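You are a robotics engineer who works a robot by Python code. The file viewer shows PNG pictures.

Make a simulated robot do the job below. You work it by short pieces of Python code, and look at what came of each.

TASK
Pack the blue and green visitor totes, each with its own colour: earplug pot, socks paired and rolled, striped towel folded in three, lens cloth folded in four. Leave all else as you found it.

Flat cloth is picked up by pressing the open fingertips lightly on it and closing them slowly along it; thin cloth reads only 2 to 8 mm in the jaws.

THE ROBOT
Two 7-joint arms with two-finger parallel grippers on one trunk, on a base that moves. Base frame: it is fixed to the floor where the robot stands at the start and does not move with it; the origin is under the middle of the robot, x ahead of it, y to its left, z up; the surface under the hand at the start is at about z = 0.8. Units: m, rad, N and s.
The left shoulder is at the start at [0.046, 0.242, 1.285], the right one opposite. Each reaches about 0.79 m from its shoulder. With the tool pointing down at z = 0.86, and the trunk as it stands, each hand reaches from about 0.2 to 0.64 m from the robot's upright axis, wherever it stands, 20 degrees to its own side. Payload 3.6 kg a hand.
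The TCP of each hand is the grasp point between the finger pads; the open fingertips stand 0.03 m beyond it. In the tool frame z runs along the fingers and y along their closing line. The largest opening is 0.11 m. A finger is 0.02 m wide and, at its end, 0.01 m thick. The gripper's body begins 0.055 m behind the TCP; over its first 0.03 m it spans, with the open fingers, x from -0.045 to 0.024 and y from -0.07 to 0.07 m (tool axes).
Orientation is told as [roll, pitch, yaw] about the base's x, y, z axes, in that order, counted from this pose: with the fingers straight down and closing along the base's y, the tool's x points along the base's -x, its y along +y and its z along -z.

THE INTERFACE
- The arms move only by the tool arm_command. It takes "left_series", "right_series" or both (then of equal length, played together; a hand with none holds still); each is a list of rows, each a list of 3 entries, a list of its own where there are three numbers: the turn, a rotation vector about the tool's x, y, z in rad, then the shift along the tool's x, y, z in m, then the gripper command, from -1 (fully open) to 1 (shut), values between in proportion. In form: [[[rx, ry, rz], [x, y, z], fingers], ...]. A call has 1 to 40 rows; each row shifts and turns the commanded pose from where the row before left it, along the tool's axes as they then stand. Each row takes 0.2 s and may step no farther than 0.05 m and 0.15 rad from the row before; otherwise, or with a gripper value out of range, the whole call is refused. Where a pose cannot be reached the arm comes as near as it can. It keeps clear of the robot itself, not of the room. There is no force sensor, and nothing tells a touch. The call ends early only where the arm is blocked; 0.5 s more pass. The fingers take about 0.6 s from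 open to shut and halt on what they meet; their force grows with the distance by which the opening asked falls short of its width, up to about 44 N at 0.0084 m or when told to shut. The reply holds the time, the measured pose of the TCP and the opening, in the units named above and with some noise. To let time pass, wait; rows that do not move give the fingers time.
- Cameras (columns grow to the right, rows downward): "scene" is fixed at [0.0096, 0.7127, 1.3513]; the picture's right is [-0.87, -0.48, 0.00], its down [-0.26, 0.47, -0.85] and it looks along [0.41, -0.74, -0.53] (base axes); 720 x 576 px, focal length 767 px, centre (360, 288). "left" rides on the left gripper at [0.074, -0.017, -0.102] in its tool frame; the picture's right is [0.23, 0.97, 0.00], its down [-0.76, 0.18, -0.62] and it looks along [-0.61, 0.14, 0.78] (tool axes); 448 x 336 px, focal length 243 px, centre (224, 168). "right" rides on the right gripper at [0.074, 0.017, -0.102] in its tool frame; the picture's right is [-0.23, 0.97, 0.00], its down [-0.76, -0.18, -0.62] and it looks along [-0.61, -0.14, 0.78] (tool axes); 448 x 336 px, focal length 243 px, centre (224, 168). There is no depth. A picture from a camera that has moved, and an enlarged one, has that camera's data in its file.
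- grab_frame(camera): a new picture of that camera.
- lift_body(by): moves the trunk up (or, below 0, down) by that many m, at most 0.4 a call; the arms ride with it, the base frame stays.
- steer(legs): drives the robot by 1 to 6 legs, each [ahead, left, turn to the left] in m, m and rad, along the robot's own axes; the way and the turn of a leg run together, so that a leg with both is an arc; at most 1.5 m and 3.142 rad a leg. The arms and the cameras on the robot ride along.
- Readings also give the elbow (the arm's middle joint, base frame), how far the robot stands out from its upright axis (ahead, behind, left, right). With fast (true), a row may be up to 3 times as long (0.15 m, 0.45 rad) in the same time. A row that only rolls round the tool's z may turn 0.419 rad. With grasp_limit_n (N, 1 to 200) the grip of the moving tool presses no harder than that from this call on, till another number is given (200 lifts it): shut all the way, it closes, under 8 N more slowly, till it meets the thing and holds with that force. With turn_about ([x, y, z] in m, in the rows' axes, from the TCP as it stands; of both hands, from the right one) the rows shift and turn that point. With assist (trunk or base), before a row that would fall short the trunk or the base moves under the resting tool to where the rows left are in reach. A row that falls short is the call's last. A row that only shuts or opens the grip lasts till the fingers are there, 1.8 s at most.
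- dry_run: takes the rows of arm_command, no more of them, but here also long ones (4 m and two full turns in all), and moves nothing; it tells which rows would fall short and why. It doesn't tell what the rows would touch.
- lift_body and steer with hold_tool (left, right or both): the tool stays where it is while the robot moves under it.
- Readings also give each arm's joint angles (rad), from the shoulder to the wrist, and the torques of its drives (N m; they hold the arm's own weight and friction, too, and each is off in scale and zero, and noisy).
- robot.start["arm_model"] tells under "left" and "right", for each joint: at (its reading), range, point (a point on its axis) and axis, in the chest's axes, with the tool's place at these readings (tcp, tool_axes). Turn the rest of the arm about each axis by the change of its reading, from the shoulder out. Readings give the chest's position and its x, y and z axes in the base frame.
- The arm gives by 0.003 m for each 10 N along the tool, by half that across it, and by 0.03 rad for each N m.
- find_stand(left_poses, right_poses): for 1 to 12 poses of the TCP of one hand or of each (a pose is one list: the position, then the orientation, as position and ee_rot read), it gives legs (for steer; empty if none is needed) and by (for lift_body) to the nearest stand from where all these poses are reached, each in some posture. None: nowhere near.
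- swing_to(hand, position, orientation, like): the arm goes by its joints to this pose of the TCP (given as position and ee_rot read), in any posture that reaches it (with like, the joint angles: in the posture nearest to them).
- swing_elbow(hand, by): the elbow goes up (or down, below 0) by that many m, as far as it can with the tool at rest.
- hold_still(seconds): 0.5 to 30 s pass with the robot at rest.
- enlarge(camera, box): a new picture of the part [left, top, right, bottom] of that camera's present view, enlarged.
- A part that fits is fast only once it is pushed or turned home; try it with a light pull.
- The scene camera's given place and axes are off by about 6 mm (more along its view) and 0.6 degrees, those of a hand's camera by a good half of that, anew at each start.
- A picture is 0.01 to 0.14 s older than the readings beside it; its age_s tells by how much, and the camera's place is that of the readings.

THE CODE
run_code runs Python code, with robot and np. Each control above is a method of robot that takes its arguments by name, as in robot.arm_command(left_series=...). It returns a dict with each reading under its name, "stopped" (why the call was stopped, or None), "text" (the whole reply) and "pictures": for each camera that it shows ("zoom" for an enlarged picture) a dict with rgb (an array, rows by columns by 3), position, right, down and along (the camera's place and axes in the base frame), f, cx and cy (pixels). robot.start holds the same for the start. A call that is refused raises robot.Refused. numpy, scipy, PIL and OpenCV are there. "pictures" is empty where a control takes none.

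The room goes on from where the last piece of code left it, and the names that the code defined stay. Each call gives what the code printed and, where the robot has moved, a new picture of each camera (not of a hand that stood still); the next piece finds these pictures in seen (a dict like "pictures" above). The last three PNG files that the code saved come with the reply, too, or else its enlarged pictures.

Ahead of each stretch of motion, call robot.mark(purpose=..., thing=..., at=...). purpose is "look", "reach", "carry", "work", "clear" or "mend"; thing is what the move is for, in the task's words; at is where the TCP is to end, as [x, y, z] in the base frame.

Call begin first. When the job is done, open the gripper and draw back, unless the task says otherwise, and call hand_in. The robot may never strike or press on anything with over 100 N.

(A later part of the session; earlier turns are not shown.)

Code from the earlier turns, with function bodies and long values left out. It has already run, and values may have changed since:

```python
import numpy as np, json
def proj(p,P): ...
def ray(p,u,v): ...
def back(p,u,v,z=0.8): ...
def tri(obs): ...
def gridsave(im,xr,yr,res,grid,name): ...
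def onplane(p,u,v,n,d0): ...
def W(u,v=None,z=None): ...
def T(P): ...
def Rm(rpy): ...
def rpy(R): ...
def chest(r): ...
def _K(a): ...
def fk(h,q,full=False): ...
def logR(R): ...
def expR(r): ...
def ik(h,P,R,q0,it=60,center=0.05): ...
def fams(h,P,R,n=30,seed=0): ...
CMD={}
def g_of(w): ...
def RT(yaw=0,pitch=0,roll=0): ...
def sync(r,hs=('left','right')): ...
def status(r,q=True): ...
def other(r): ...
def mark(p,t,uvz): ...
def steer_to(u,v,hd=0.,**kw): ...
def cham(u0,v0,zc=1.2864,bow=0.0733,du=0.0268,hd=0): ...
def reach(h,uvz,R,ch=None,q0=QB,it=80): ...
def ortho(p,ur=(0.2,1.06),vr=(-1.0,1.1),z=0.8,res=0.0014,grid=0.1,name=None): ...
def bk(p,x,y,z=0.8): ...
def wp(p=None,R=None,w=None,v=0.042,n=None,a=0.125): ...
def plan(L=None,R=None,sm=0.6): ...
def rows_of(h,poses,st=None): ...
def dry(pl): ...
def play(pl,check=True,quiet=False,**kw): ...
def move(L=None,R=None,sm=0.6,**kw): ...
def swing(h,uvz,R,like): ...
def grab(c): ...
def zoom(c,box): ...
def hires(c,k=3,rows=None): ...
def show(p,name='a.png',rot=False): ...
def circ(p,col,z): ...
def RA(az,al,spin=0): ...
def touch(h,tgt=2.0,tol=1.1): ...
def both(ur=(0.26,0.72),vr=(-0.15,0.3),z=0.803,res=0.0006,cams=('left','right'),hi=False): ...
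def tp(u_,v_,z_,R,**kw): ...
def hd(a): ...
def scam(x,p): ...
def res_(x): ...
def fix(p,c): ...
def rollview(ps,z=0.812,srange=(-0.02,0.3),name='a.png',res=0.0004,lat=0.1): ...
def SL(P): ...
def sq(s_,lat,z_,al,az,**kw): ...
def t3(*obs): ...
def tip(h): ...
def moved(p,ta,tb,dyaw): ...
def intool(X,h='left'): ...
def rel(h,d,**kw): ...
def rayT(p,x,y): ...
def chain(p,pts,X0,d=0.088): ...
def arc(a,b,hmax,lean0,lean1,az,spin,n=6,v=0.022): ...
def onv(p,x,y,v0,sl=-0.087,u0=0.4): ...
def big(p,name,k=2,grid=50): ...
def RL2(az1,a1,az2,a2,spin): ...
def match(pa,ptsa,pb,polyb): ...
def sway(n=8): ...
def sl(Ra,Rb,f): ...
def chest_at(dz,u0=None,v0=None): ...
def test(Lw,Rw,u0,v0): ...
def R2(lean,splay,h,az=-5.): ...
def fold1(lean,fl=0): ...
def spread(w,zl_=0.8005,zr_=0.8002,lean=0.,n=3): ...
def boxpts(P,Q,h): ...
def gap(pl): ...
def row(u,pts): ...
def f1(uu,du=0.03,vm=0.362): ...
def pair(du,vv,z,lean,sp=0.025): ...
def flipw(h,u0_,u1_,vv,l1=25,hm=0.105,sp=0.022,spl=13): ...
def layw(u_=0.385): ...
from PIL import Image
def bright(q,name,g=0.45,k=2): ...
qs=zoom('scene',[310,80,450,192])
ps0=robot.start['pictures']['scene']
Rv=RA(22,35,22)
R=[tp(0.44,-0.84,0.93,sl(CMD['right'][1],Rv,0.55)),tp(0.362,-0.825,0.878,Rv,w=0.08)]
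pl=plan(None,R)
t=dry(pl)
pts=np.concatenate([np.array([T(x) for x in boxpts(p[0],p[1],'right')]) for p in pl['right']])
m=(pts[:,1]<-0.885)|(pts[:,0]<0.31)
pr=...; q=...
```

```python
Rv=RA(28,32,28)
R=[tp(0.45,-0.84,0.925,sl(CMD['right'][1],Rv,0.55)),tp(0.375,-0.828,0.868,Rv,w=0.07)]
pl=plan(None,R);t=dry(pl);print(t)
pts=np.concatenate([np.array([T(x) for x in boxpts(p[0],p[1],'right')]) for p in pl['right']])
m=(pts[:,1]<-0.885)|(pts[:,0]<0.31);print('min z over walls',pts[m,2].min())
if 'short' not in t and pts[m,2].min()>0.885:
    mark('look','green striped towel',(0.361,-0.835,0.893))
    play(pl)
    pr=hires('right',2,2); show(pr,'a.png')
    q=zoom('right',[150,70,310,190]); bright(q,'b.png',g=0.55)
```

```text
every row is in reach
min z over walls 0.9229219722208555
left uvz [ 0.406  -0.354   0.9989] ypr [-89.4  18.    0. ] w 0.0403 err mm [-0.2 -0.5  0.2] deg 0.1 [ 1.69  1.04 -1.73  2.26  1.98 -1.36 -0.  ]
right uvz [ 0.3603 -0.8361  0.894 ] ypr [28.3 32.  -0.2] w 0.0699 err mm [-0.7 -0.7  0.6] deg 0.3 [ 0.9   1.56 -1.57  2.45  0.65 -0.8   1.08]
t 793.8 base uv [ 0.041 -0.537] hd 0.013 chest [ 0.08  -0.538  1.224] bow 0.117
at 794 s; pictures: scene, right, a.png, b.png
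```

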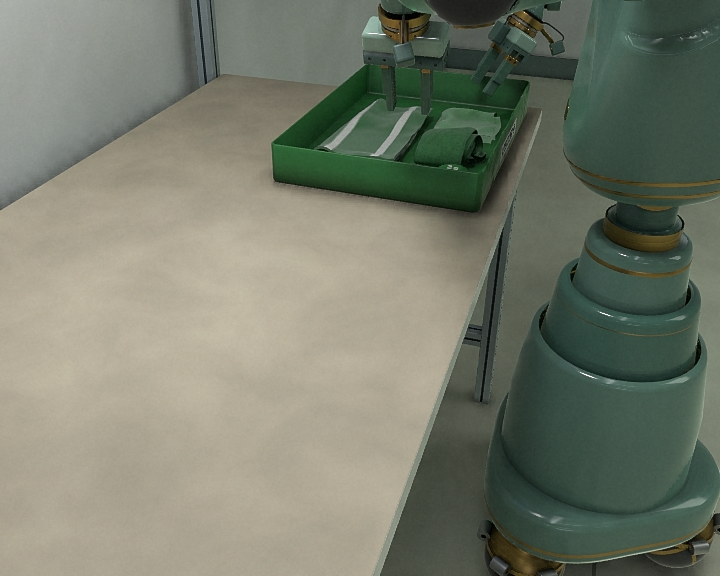

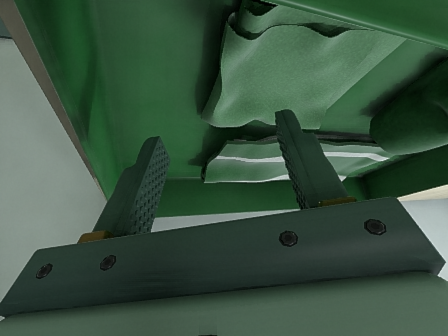

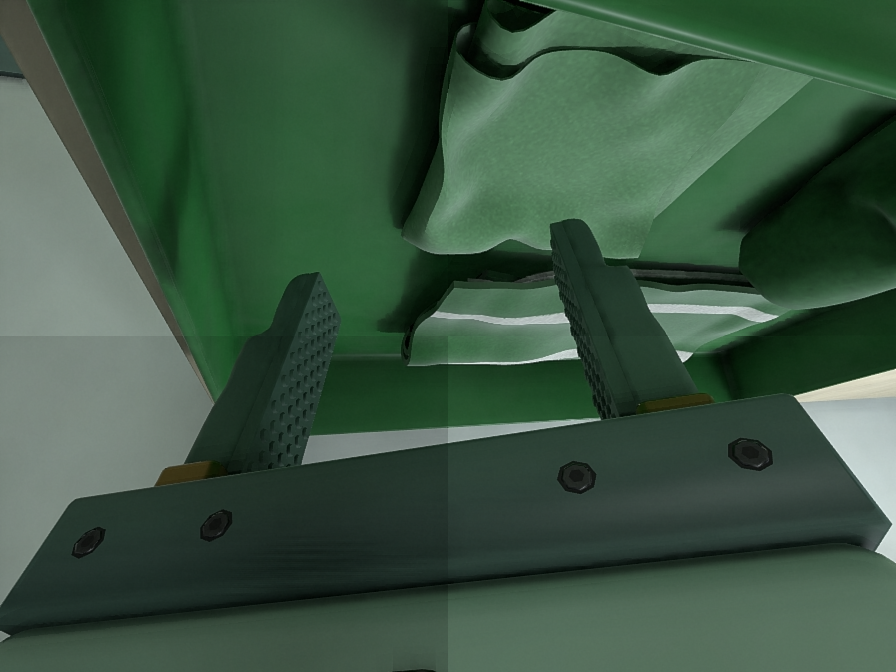

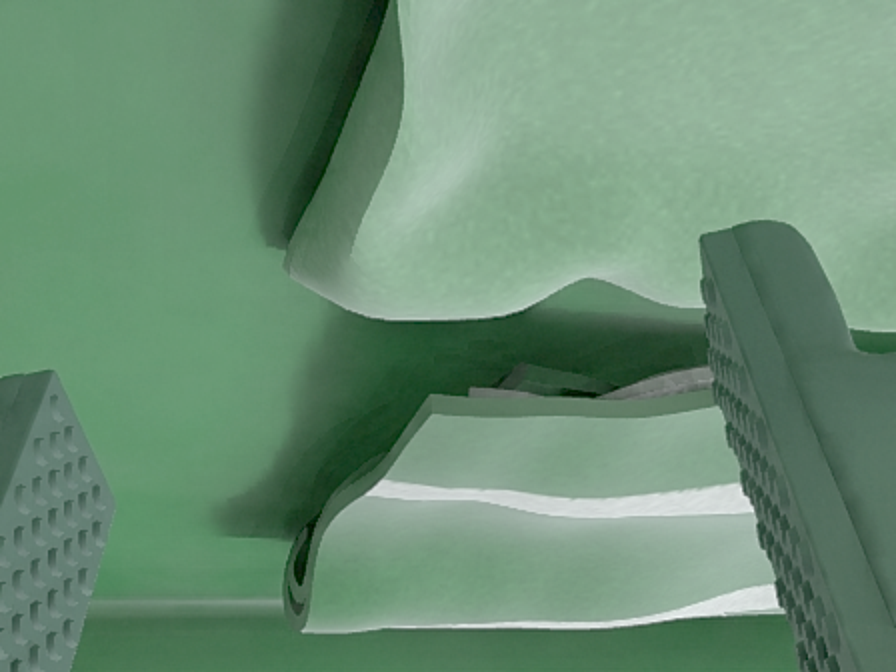

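```python
q=zoom('right',[215,112,290,168]); bright(q,'a.png',g=0.4)
pr=grab('right')
def px(x,y): return 150+x/2*160/448,70+y/2*120/336
for nm,(x,y),z in (('top corner',(432,398),0.819),('white fold end',(470,390),0.813),('bottom tip',(523,364),0.804),('near fold leaves',(620,388),0.808),('near fold',(705,368),0.806)):
    print(nm,bk(pr,*px(x,y),z))
```

```text
top corner [ 0.4719 -0.7861  0.819 ]
white fold end [ 0.4793 -0.7747  0.813 ]
bottom tip [ 0.4836 -0.7599  0.804 ]
near fold leaves [ 0.4853 -0.7368  0.808 ]
near fold [ 0.4785 -0.719   0.806 ]
at 794 s; pictures: a.png
```

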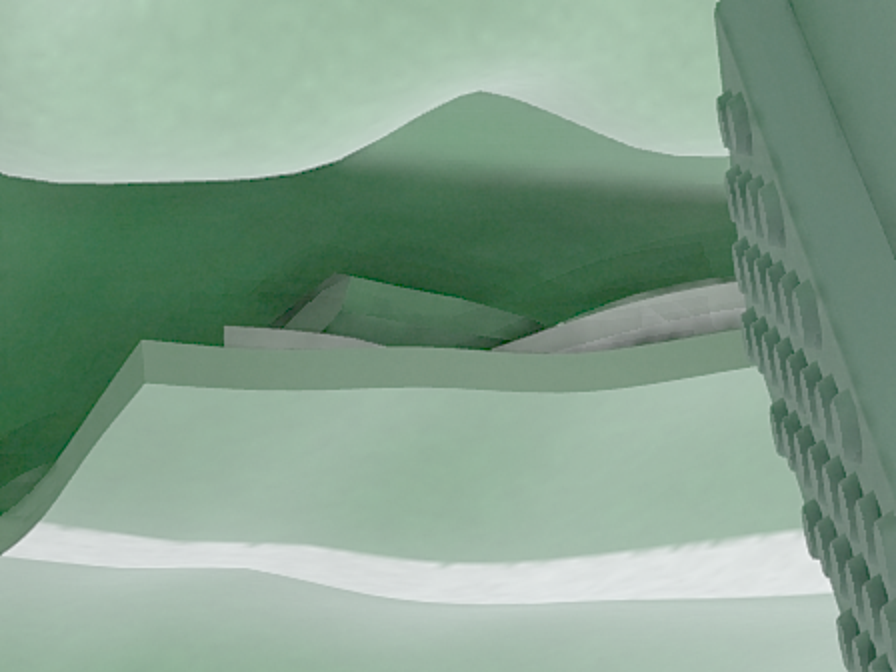

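```python
qs=zoom('scene',[425,95,515,167]); show(qs,'a.png')
q=zoom('right',[180,0,420,140]); big(q,'b.png',2)
pr=grab('right')
def hit(p,x,y,ax,val):
    o=T(np.array(p['position']));a=bk(p,x,y,0.80);d=a-o;t=(val-o[ax])/d[ax];return (o+t*d).round(4)
print('right cam, far silhouette at u=0.435:',[hit(pr,x,y,0,0.435) for x,y in((220,127),(240,126.5),(255,119.5),(272,125))])
print('near edge at u=0.335:',[hit(pr,x,y,0,0.335) for x,y in((228,25),(250,39),(285,24),(330,37))])
ps=grab('scene')
print('scene silhouette at v=-0.815:',[hit(ps,400+x*150/720,60+y*120/576,1,-0.815) for x,y in((250,231),(330,237),(440,254))])
```

```text
right cam, far silhouette at u=0.435: [array([ 0.435 , -0.8056,  0.8239]), array([ 0.435 , -0.7853,  0.8223]), array([ 0.435 , -0.7678,  0.8133]), array([ 0.435 , -0.7498,  0.8186])]
near edge at u=0.335: [array([ 0.335 , -0.8296,  0.8203]), array([ 0.335 , -0.8178,  0.8279]), array([ 0.335 , -0.7916,  0.8101]), array([ 0.335 , -0.7591,  0.8135])]
scene silhouette at v=-0.815: [array([ 0.4259, -0.815 ,  0.8167]), array([ 0.3916, -0.815 ,  0.8178]), array([ 0.3446, -0.815 ,  0.8155])]
at 794 s; pictures: a.png, b.png
```

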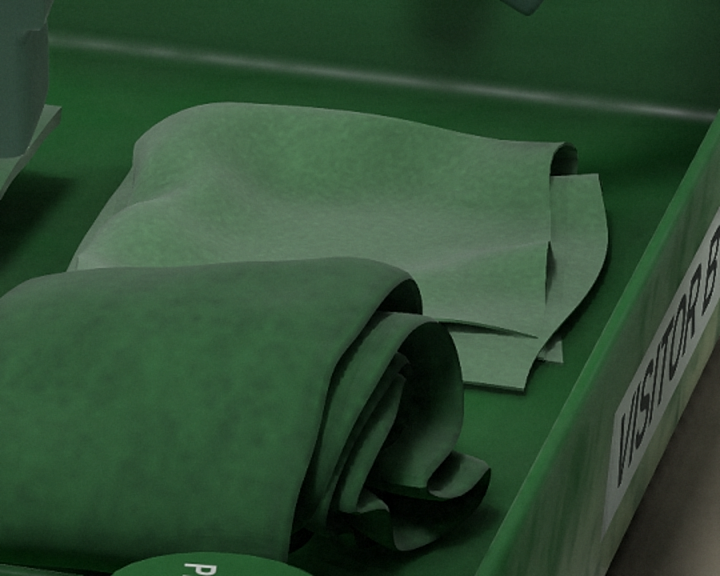

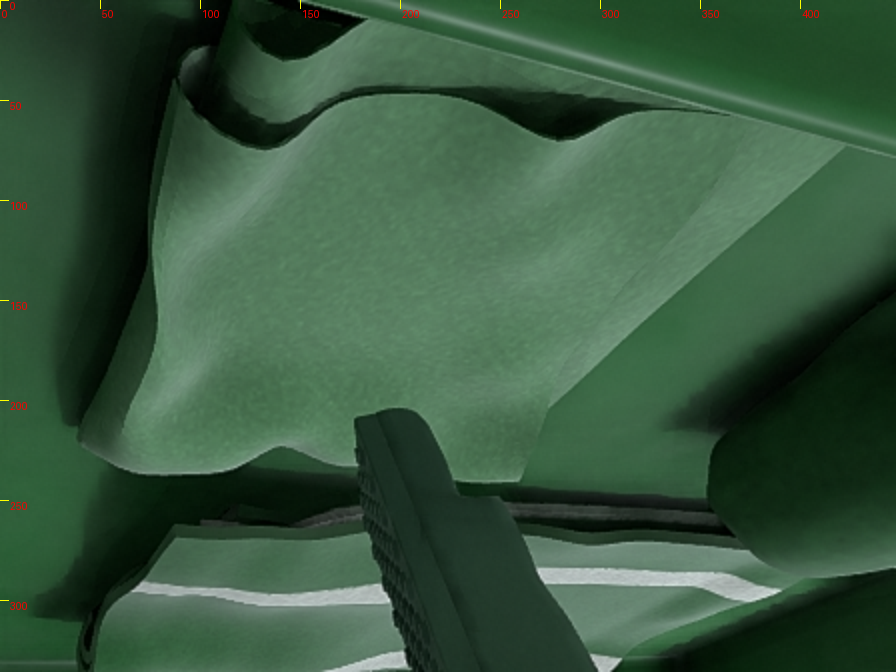

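```python
mark('clear','green tote',(0.36,-0.79,1.05))
move([tp(0.39,-0.345,0.99,R2(0,12,'left',az=0),w=0.07),tp(0.36,-0.33,1.02,R2(0,5,'left',az=0),w=0.11)],[tp(0.372,-0.815,0.94,RA(28,14,22)),tp(0.36,-0.79,1.02,RT(15),w=0.11)])
q=zoom('scene',[260,50,550,230]); show(q,'a.png')
pr=hires('right',2,2); show(pr,'b.png')
```

```text
Traceback (most recent call last):
  File "code291", line 2, in <module>
    move([tp(0.39,-0.345,0.99,R2(0,12,'left',az=0),w=0.07),tp(0.36,-0.33,1.02,R2(0,5,'left',az=0),w=0.11)],[tp(0.372,-0.815,0.94,RA(28,14,22)),tp(0.36,-0.79,1.02,RT(15),w=0.11)])
    ~~~~^^^^^^^^^^^^^^^^^^^^^^^^^^^^^^^^^^^^^^^^^^^^^^^^^^^^^^^^^^^^^^^^^^^^^^^^^^^^^^^^^^^^^^^^^^^^^^^^^^^^^^^^^^^^^^^^^^^^^^^^^^^^^^^^^^^^^^^^^^^^^^^^^^^^^^^^^^^^^^^^^^^^^^^^^^
  File "code9", line 58, in move
    def move(L=None,R=None,sm=0.6,**kw): return play(plan(L,R,sm),**kw)
                                                ~~~~^^^^^^^^^^^^^^^^^^^
  File "code9", line 48, in play
    if 'would fall short' in t: raise RuntimeError(t)
                                ^^^^^^^^^^^^^^^^^^^^^
RuntimeError: right hand would fall short: row 3, 4, 5, 6, 7 (row 3: joint 4 at its end (1 is at the shoulder); short by 0.018 m and 0.07 rad; another posture of the arm reaches the last pose; with assist the robot looks for a place from which the rows are in reach)
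at 794 s; pictures: scene
```

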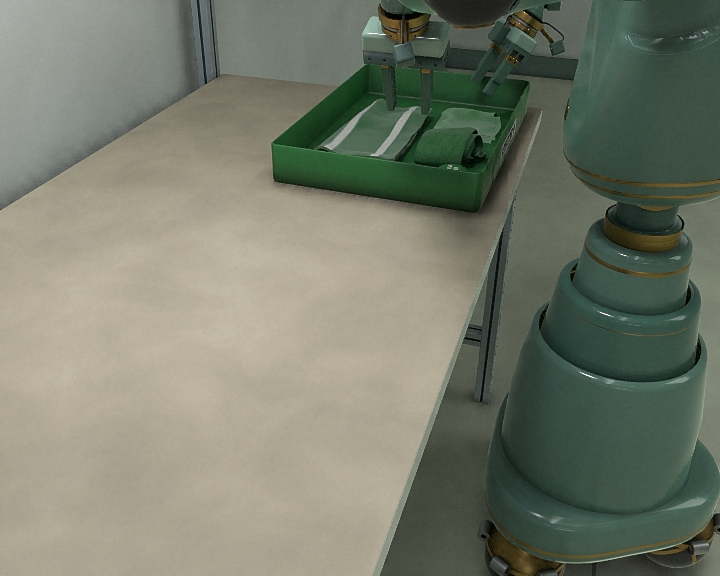

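```python
mark('clear','green tote',(0.39,-0.80,1.05))
move([None,tp(0.40,-0.345,0.975,R2(0,8,'left',az=0),w=0.11)],[tp(0.39,-0.815,0.905,RA(28,14,22)),tp(0.39,-0.79,0.96,RT(12),w=0.11)])
other(robot.lift_body(by=0.06))
q=zoom('scene',[260,50,550,230]); show(q,'a.png')
pr=hires('right',2,2); show(pr,'b.png')
pl_=hires('left',2,2); show(pl_,'c.png')
```

```text
left uvz [ 0.4    -0.3408  1.005 ] ypr [-90.    8.    0.2] w 0.1097 err mm [0.  0.  0.3] deg 0.2 [ 1.78  0.99 -1.79  2.28  2.01 -1.54  0.16]
right uvz [ 0.3895 -0.7902  0.9906] ypr [11.9 -0.1 -0.3] w 0.11 err mm [-0.5 -0.2  0.6] deg 0.3 [ 1.48  1.13 -1.5   2.33  2.03 -1.88  1.6 ]
t 795.7 base uv [ 0.041 -0.537] hd 0.013 chest [ 0.08  -0.538  1.224] bow 0.116
left uvz [ 0.4007 -0.3416  1.0641] ypr [-89.9   8.    0.2] w 0.1097 err mm [0. 0. 0.] deg 0.0 [ 1.59  0.97 -1.62  2.22  2.03 -1.66  0.17]
right uvz [ 0.3908 -0.7897  1.0497] ypr [11.9 -0.2 -0.2] w 0.11 err mm [0. 0. 0.] deg 0.0 [ 1.46  1.11 -1.52  2.27  2.03 -1.87  1.57]
t 797.0 base uv [ 0.041 -0.537] hd 0.013 chest [ 0.066 -0.538  1.284] bow 0.076
at 797 s; pictures: scene, right, left, a.png, b.png, c.png
```

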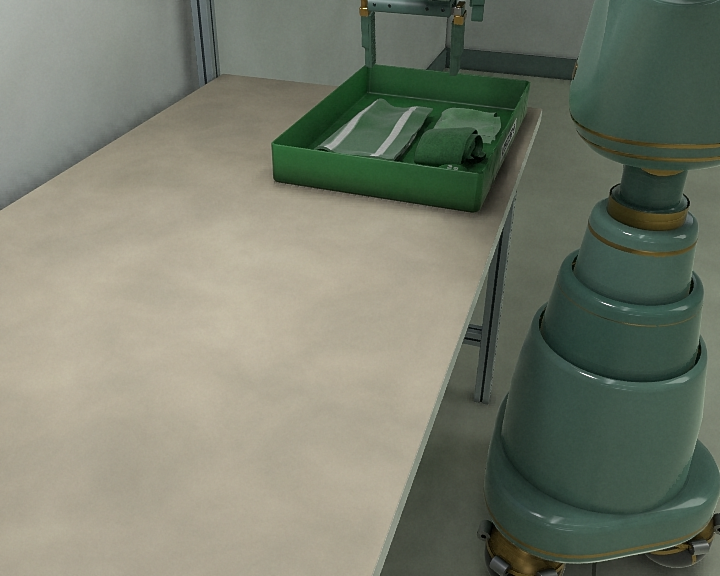

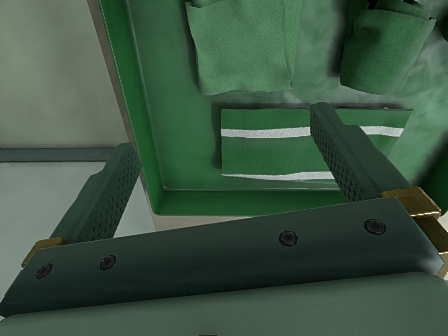

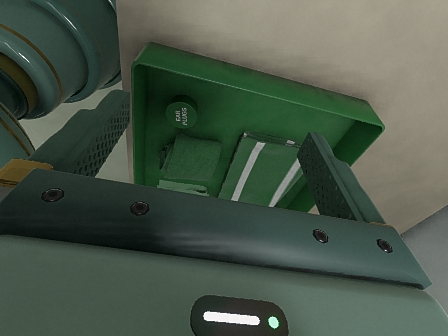

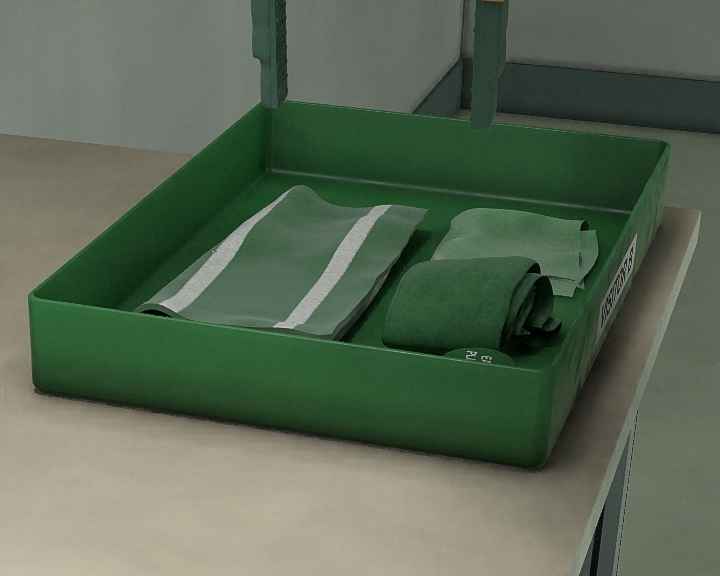

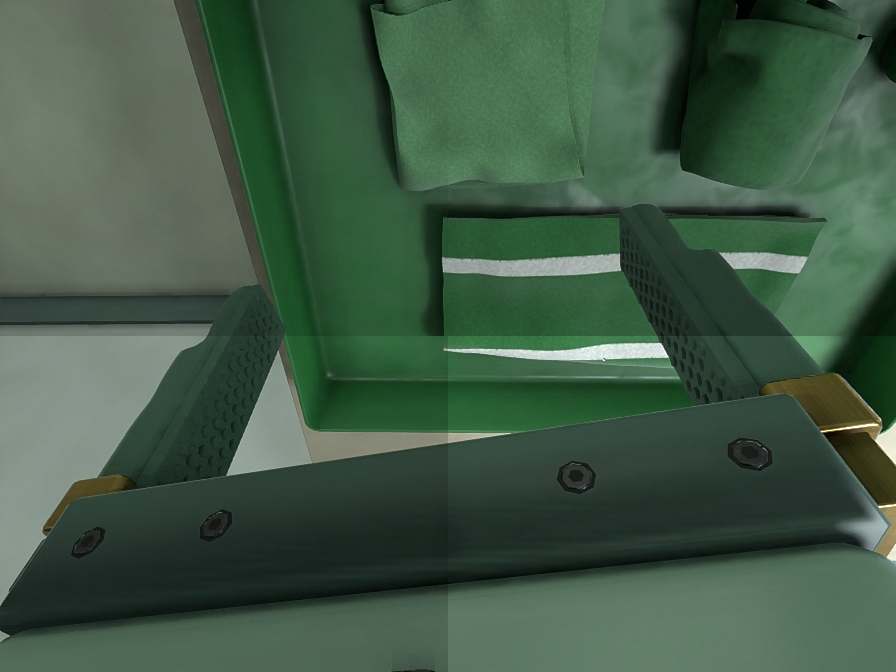

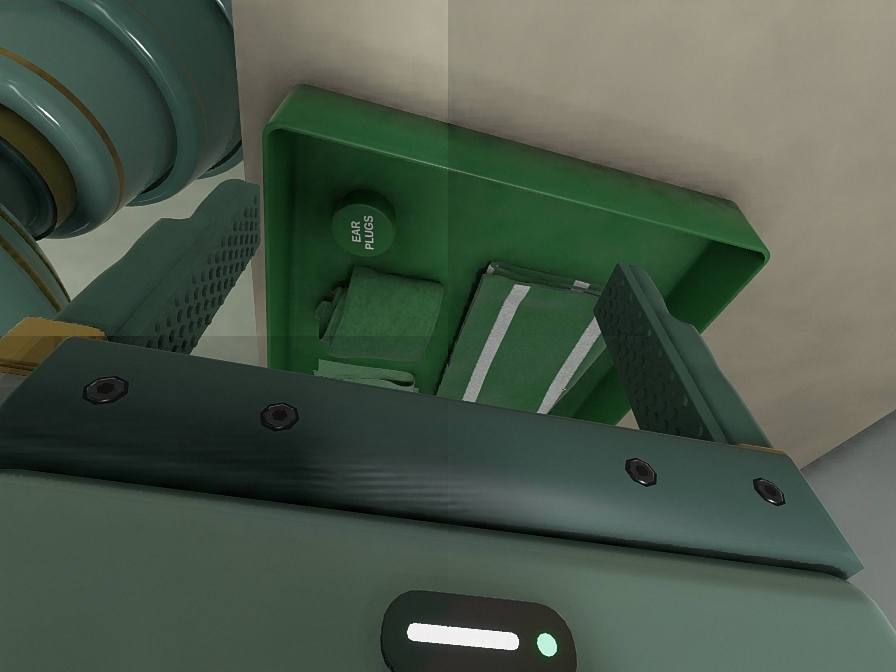

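Request:
hand_in()

```text
Handed in.
```

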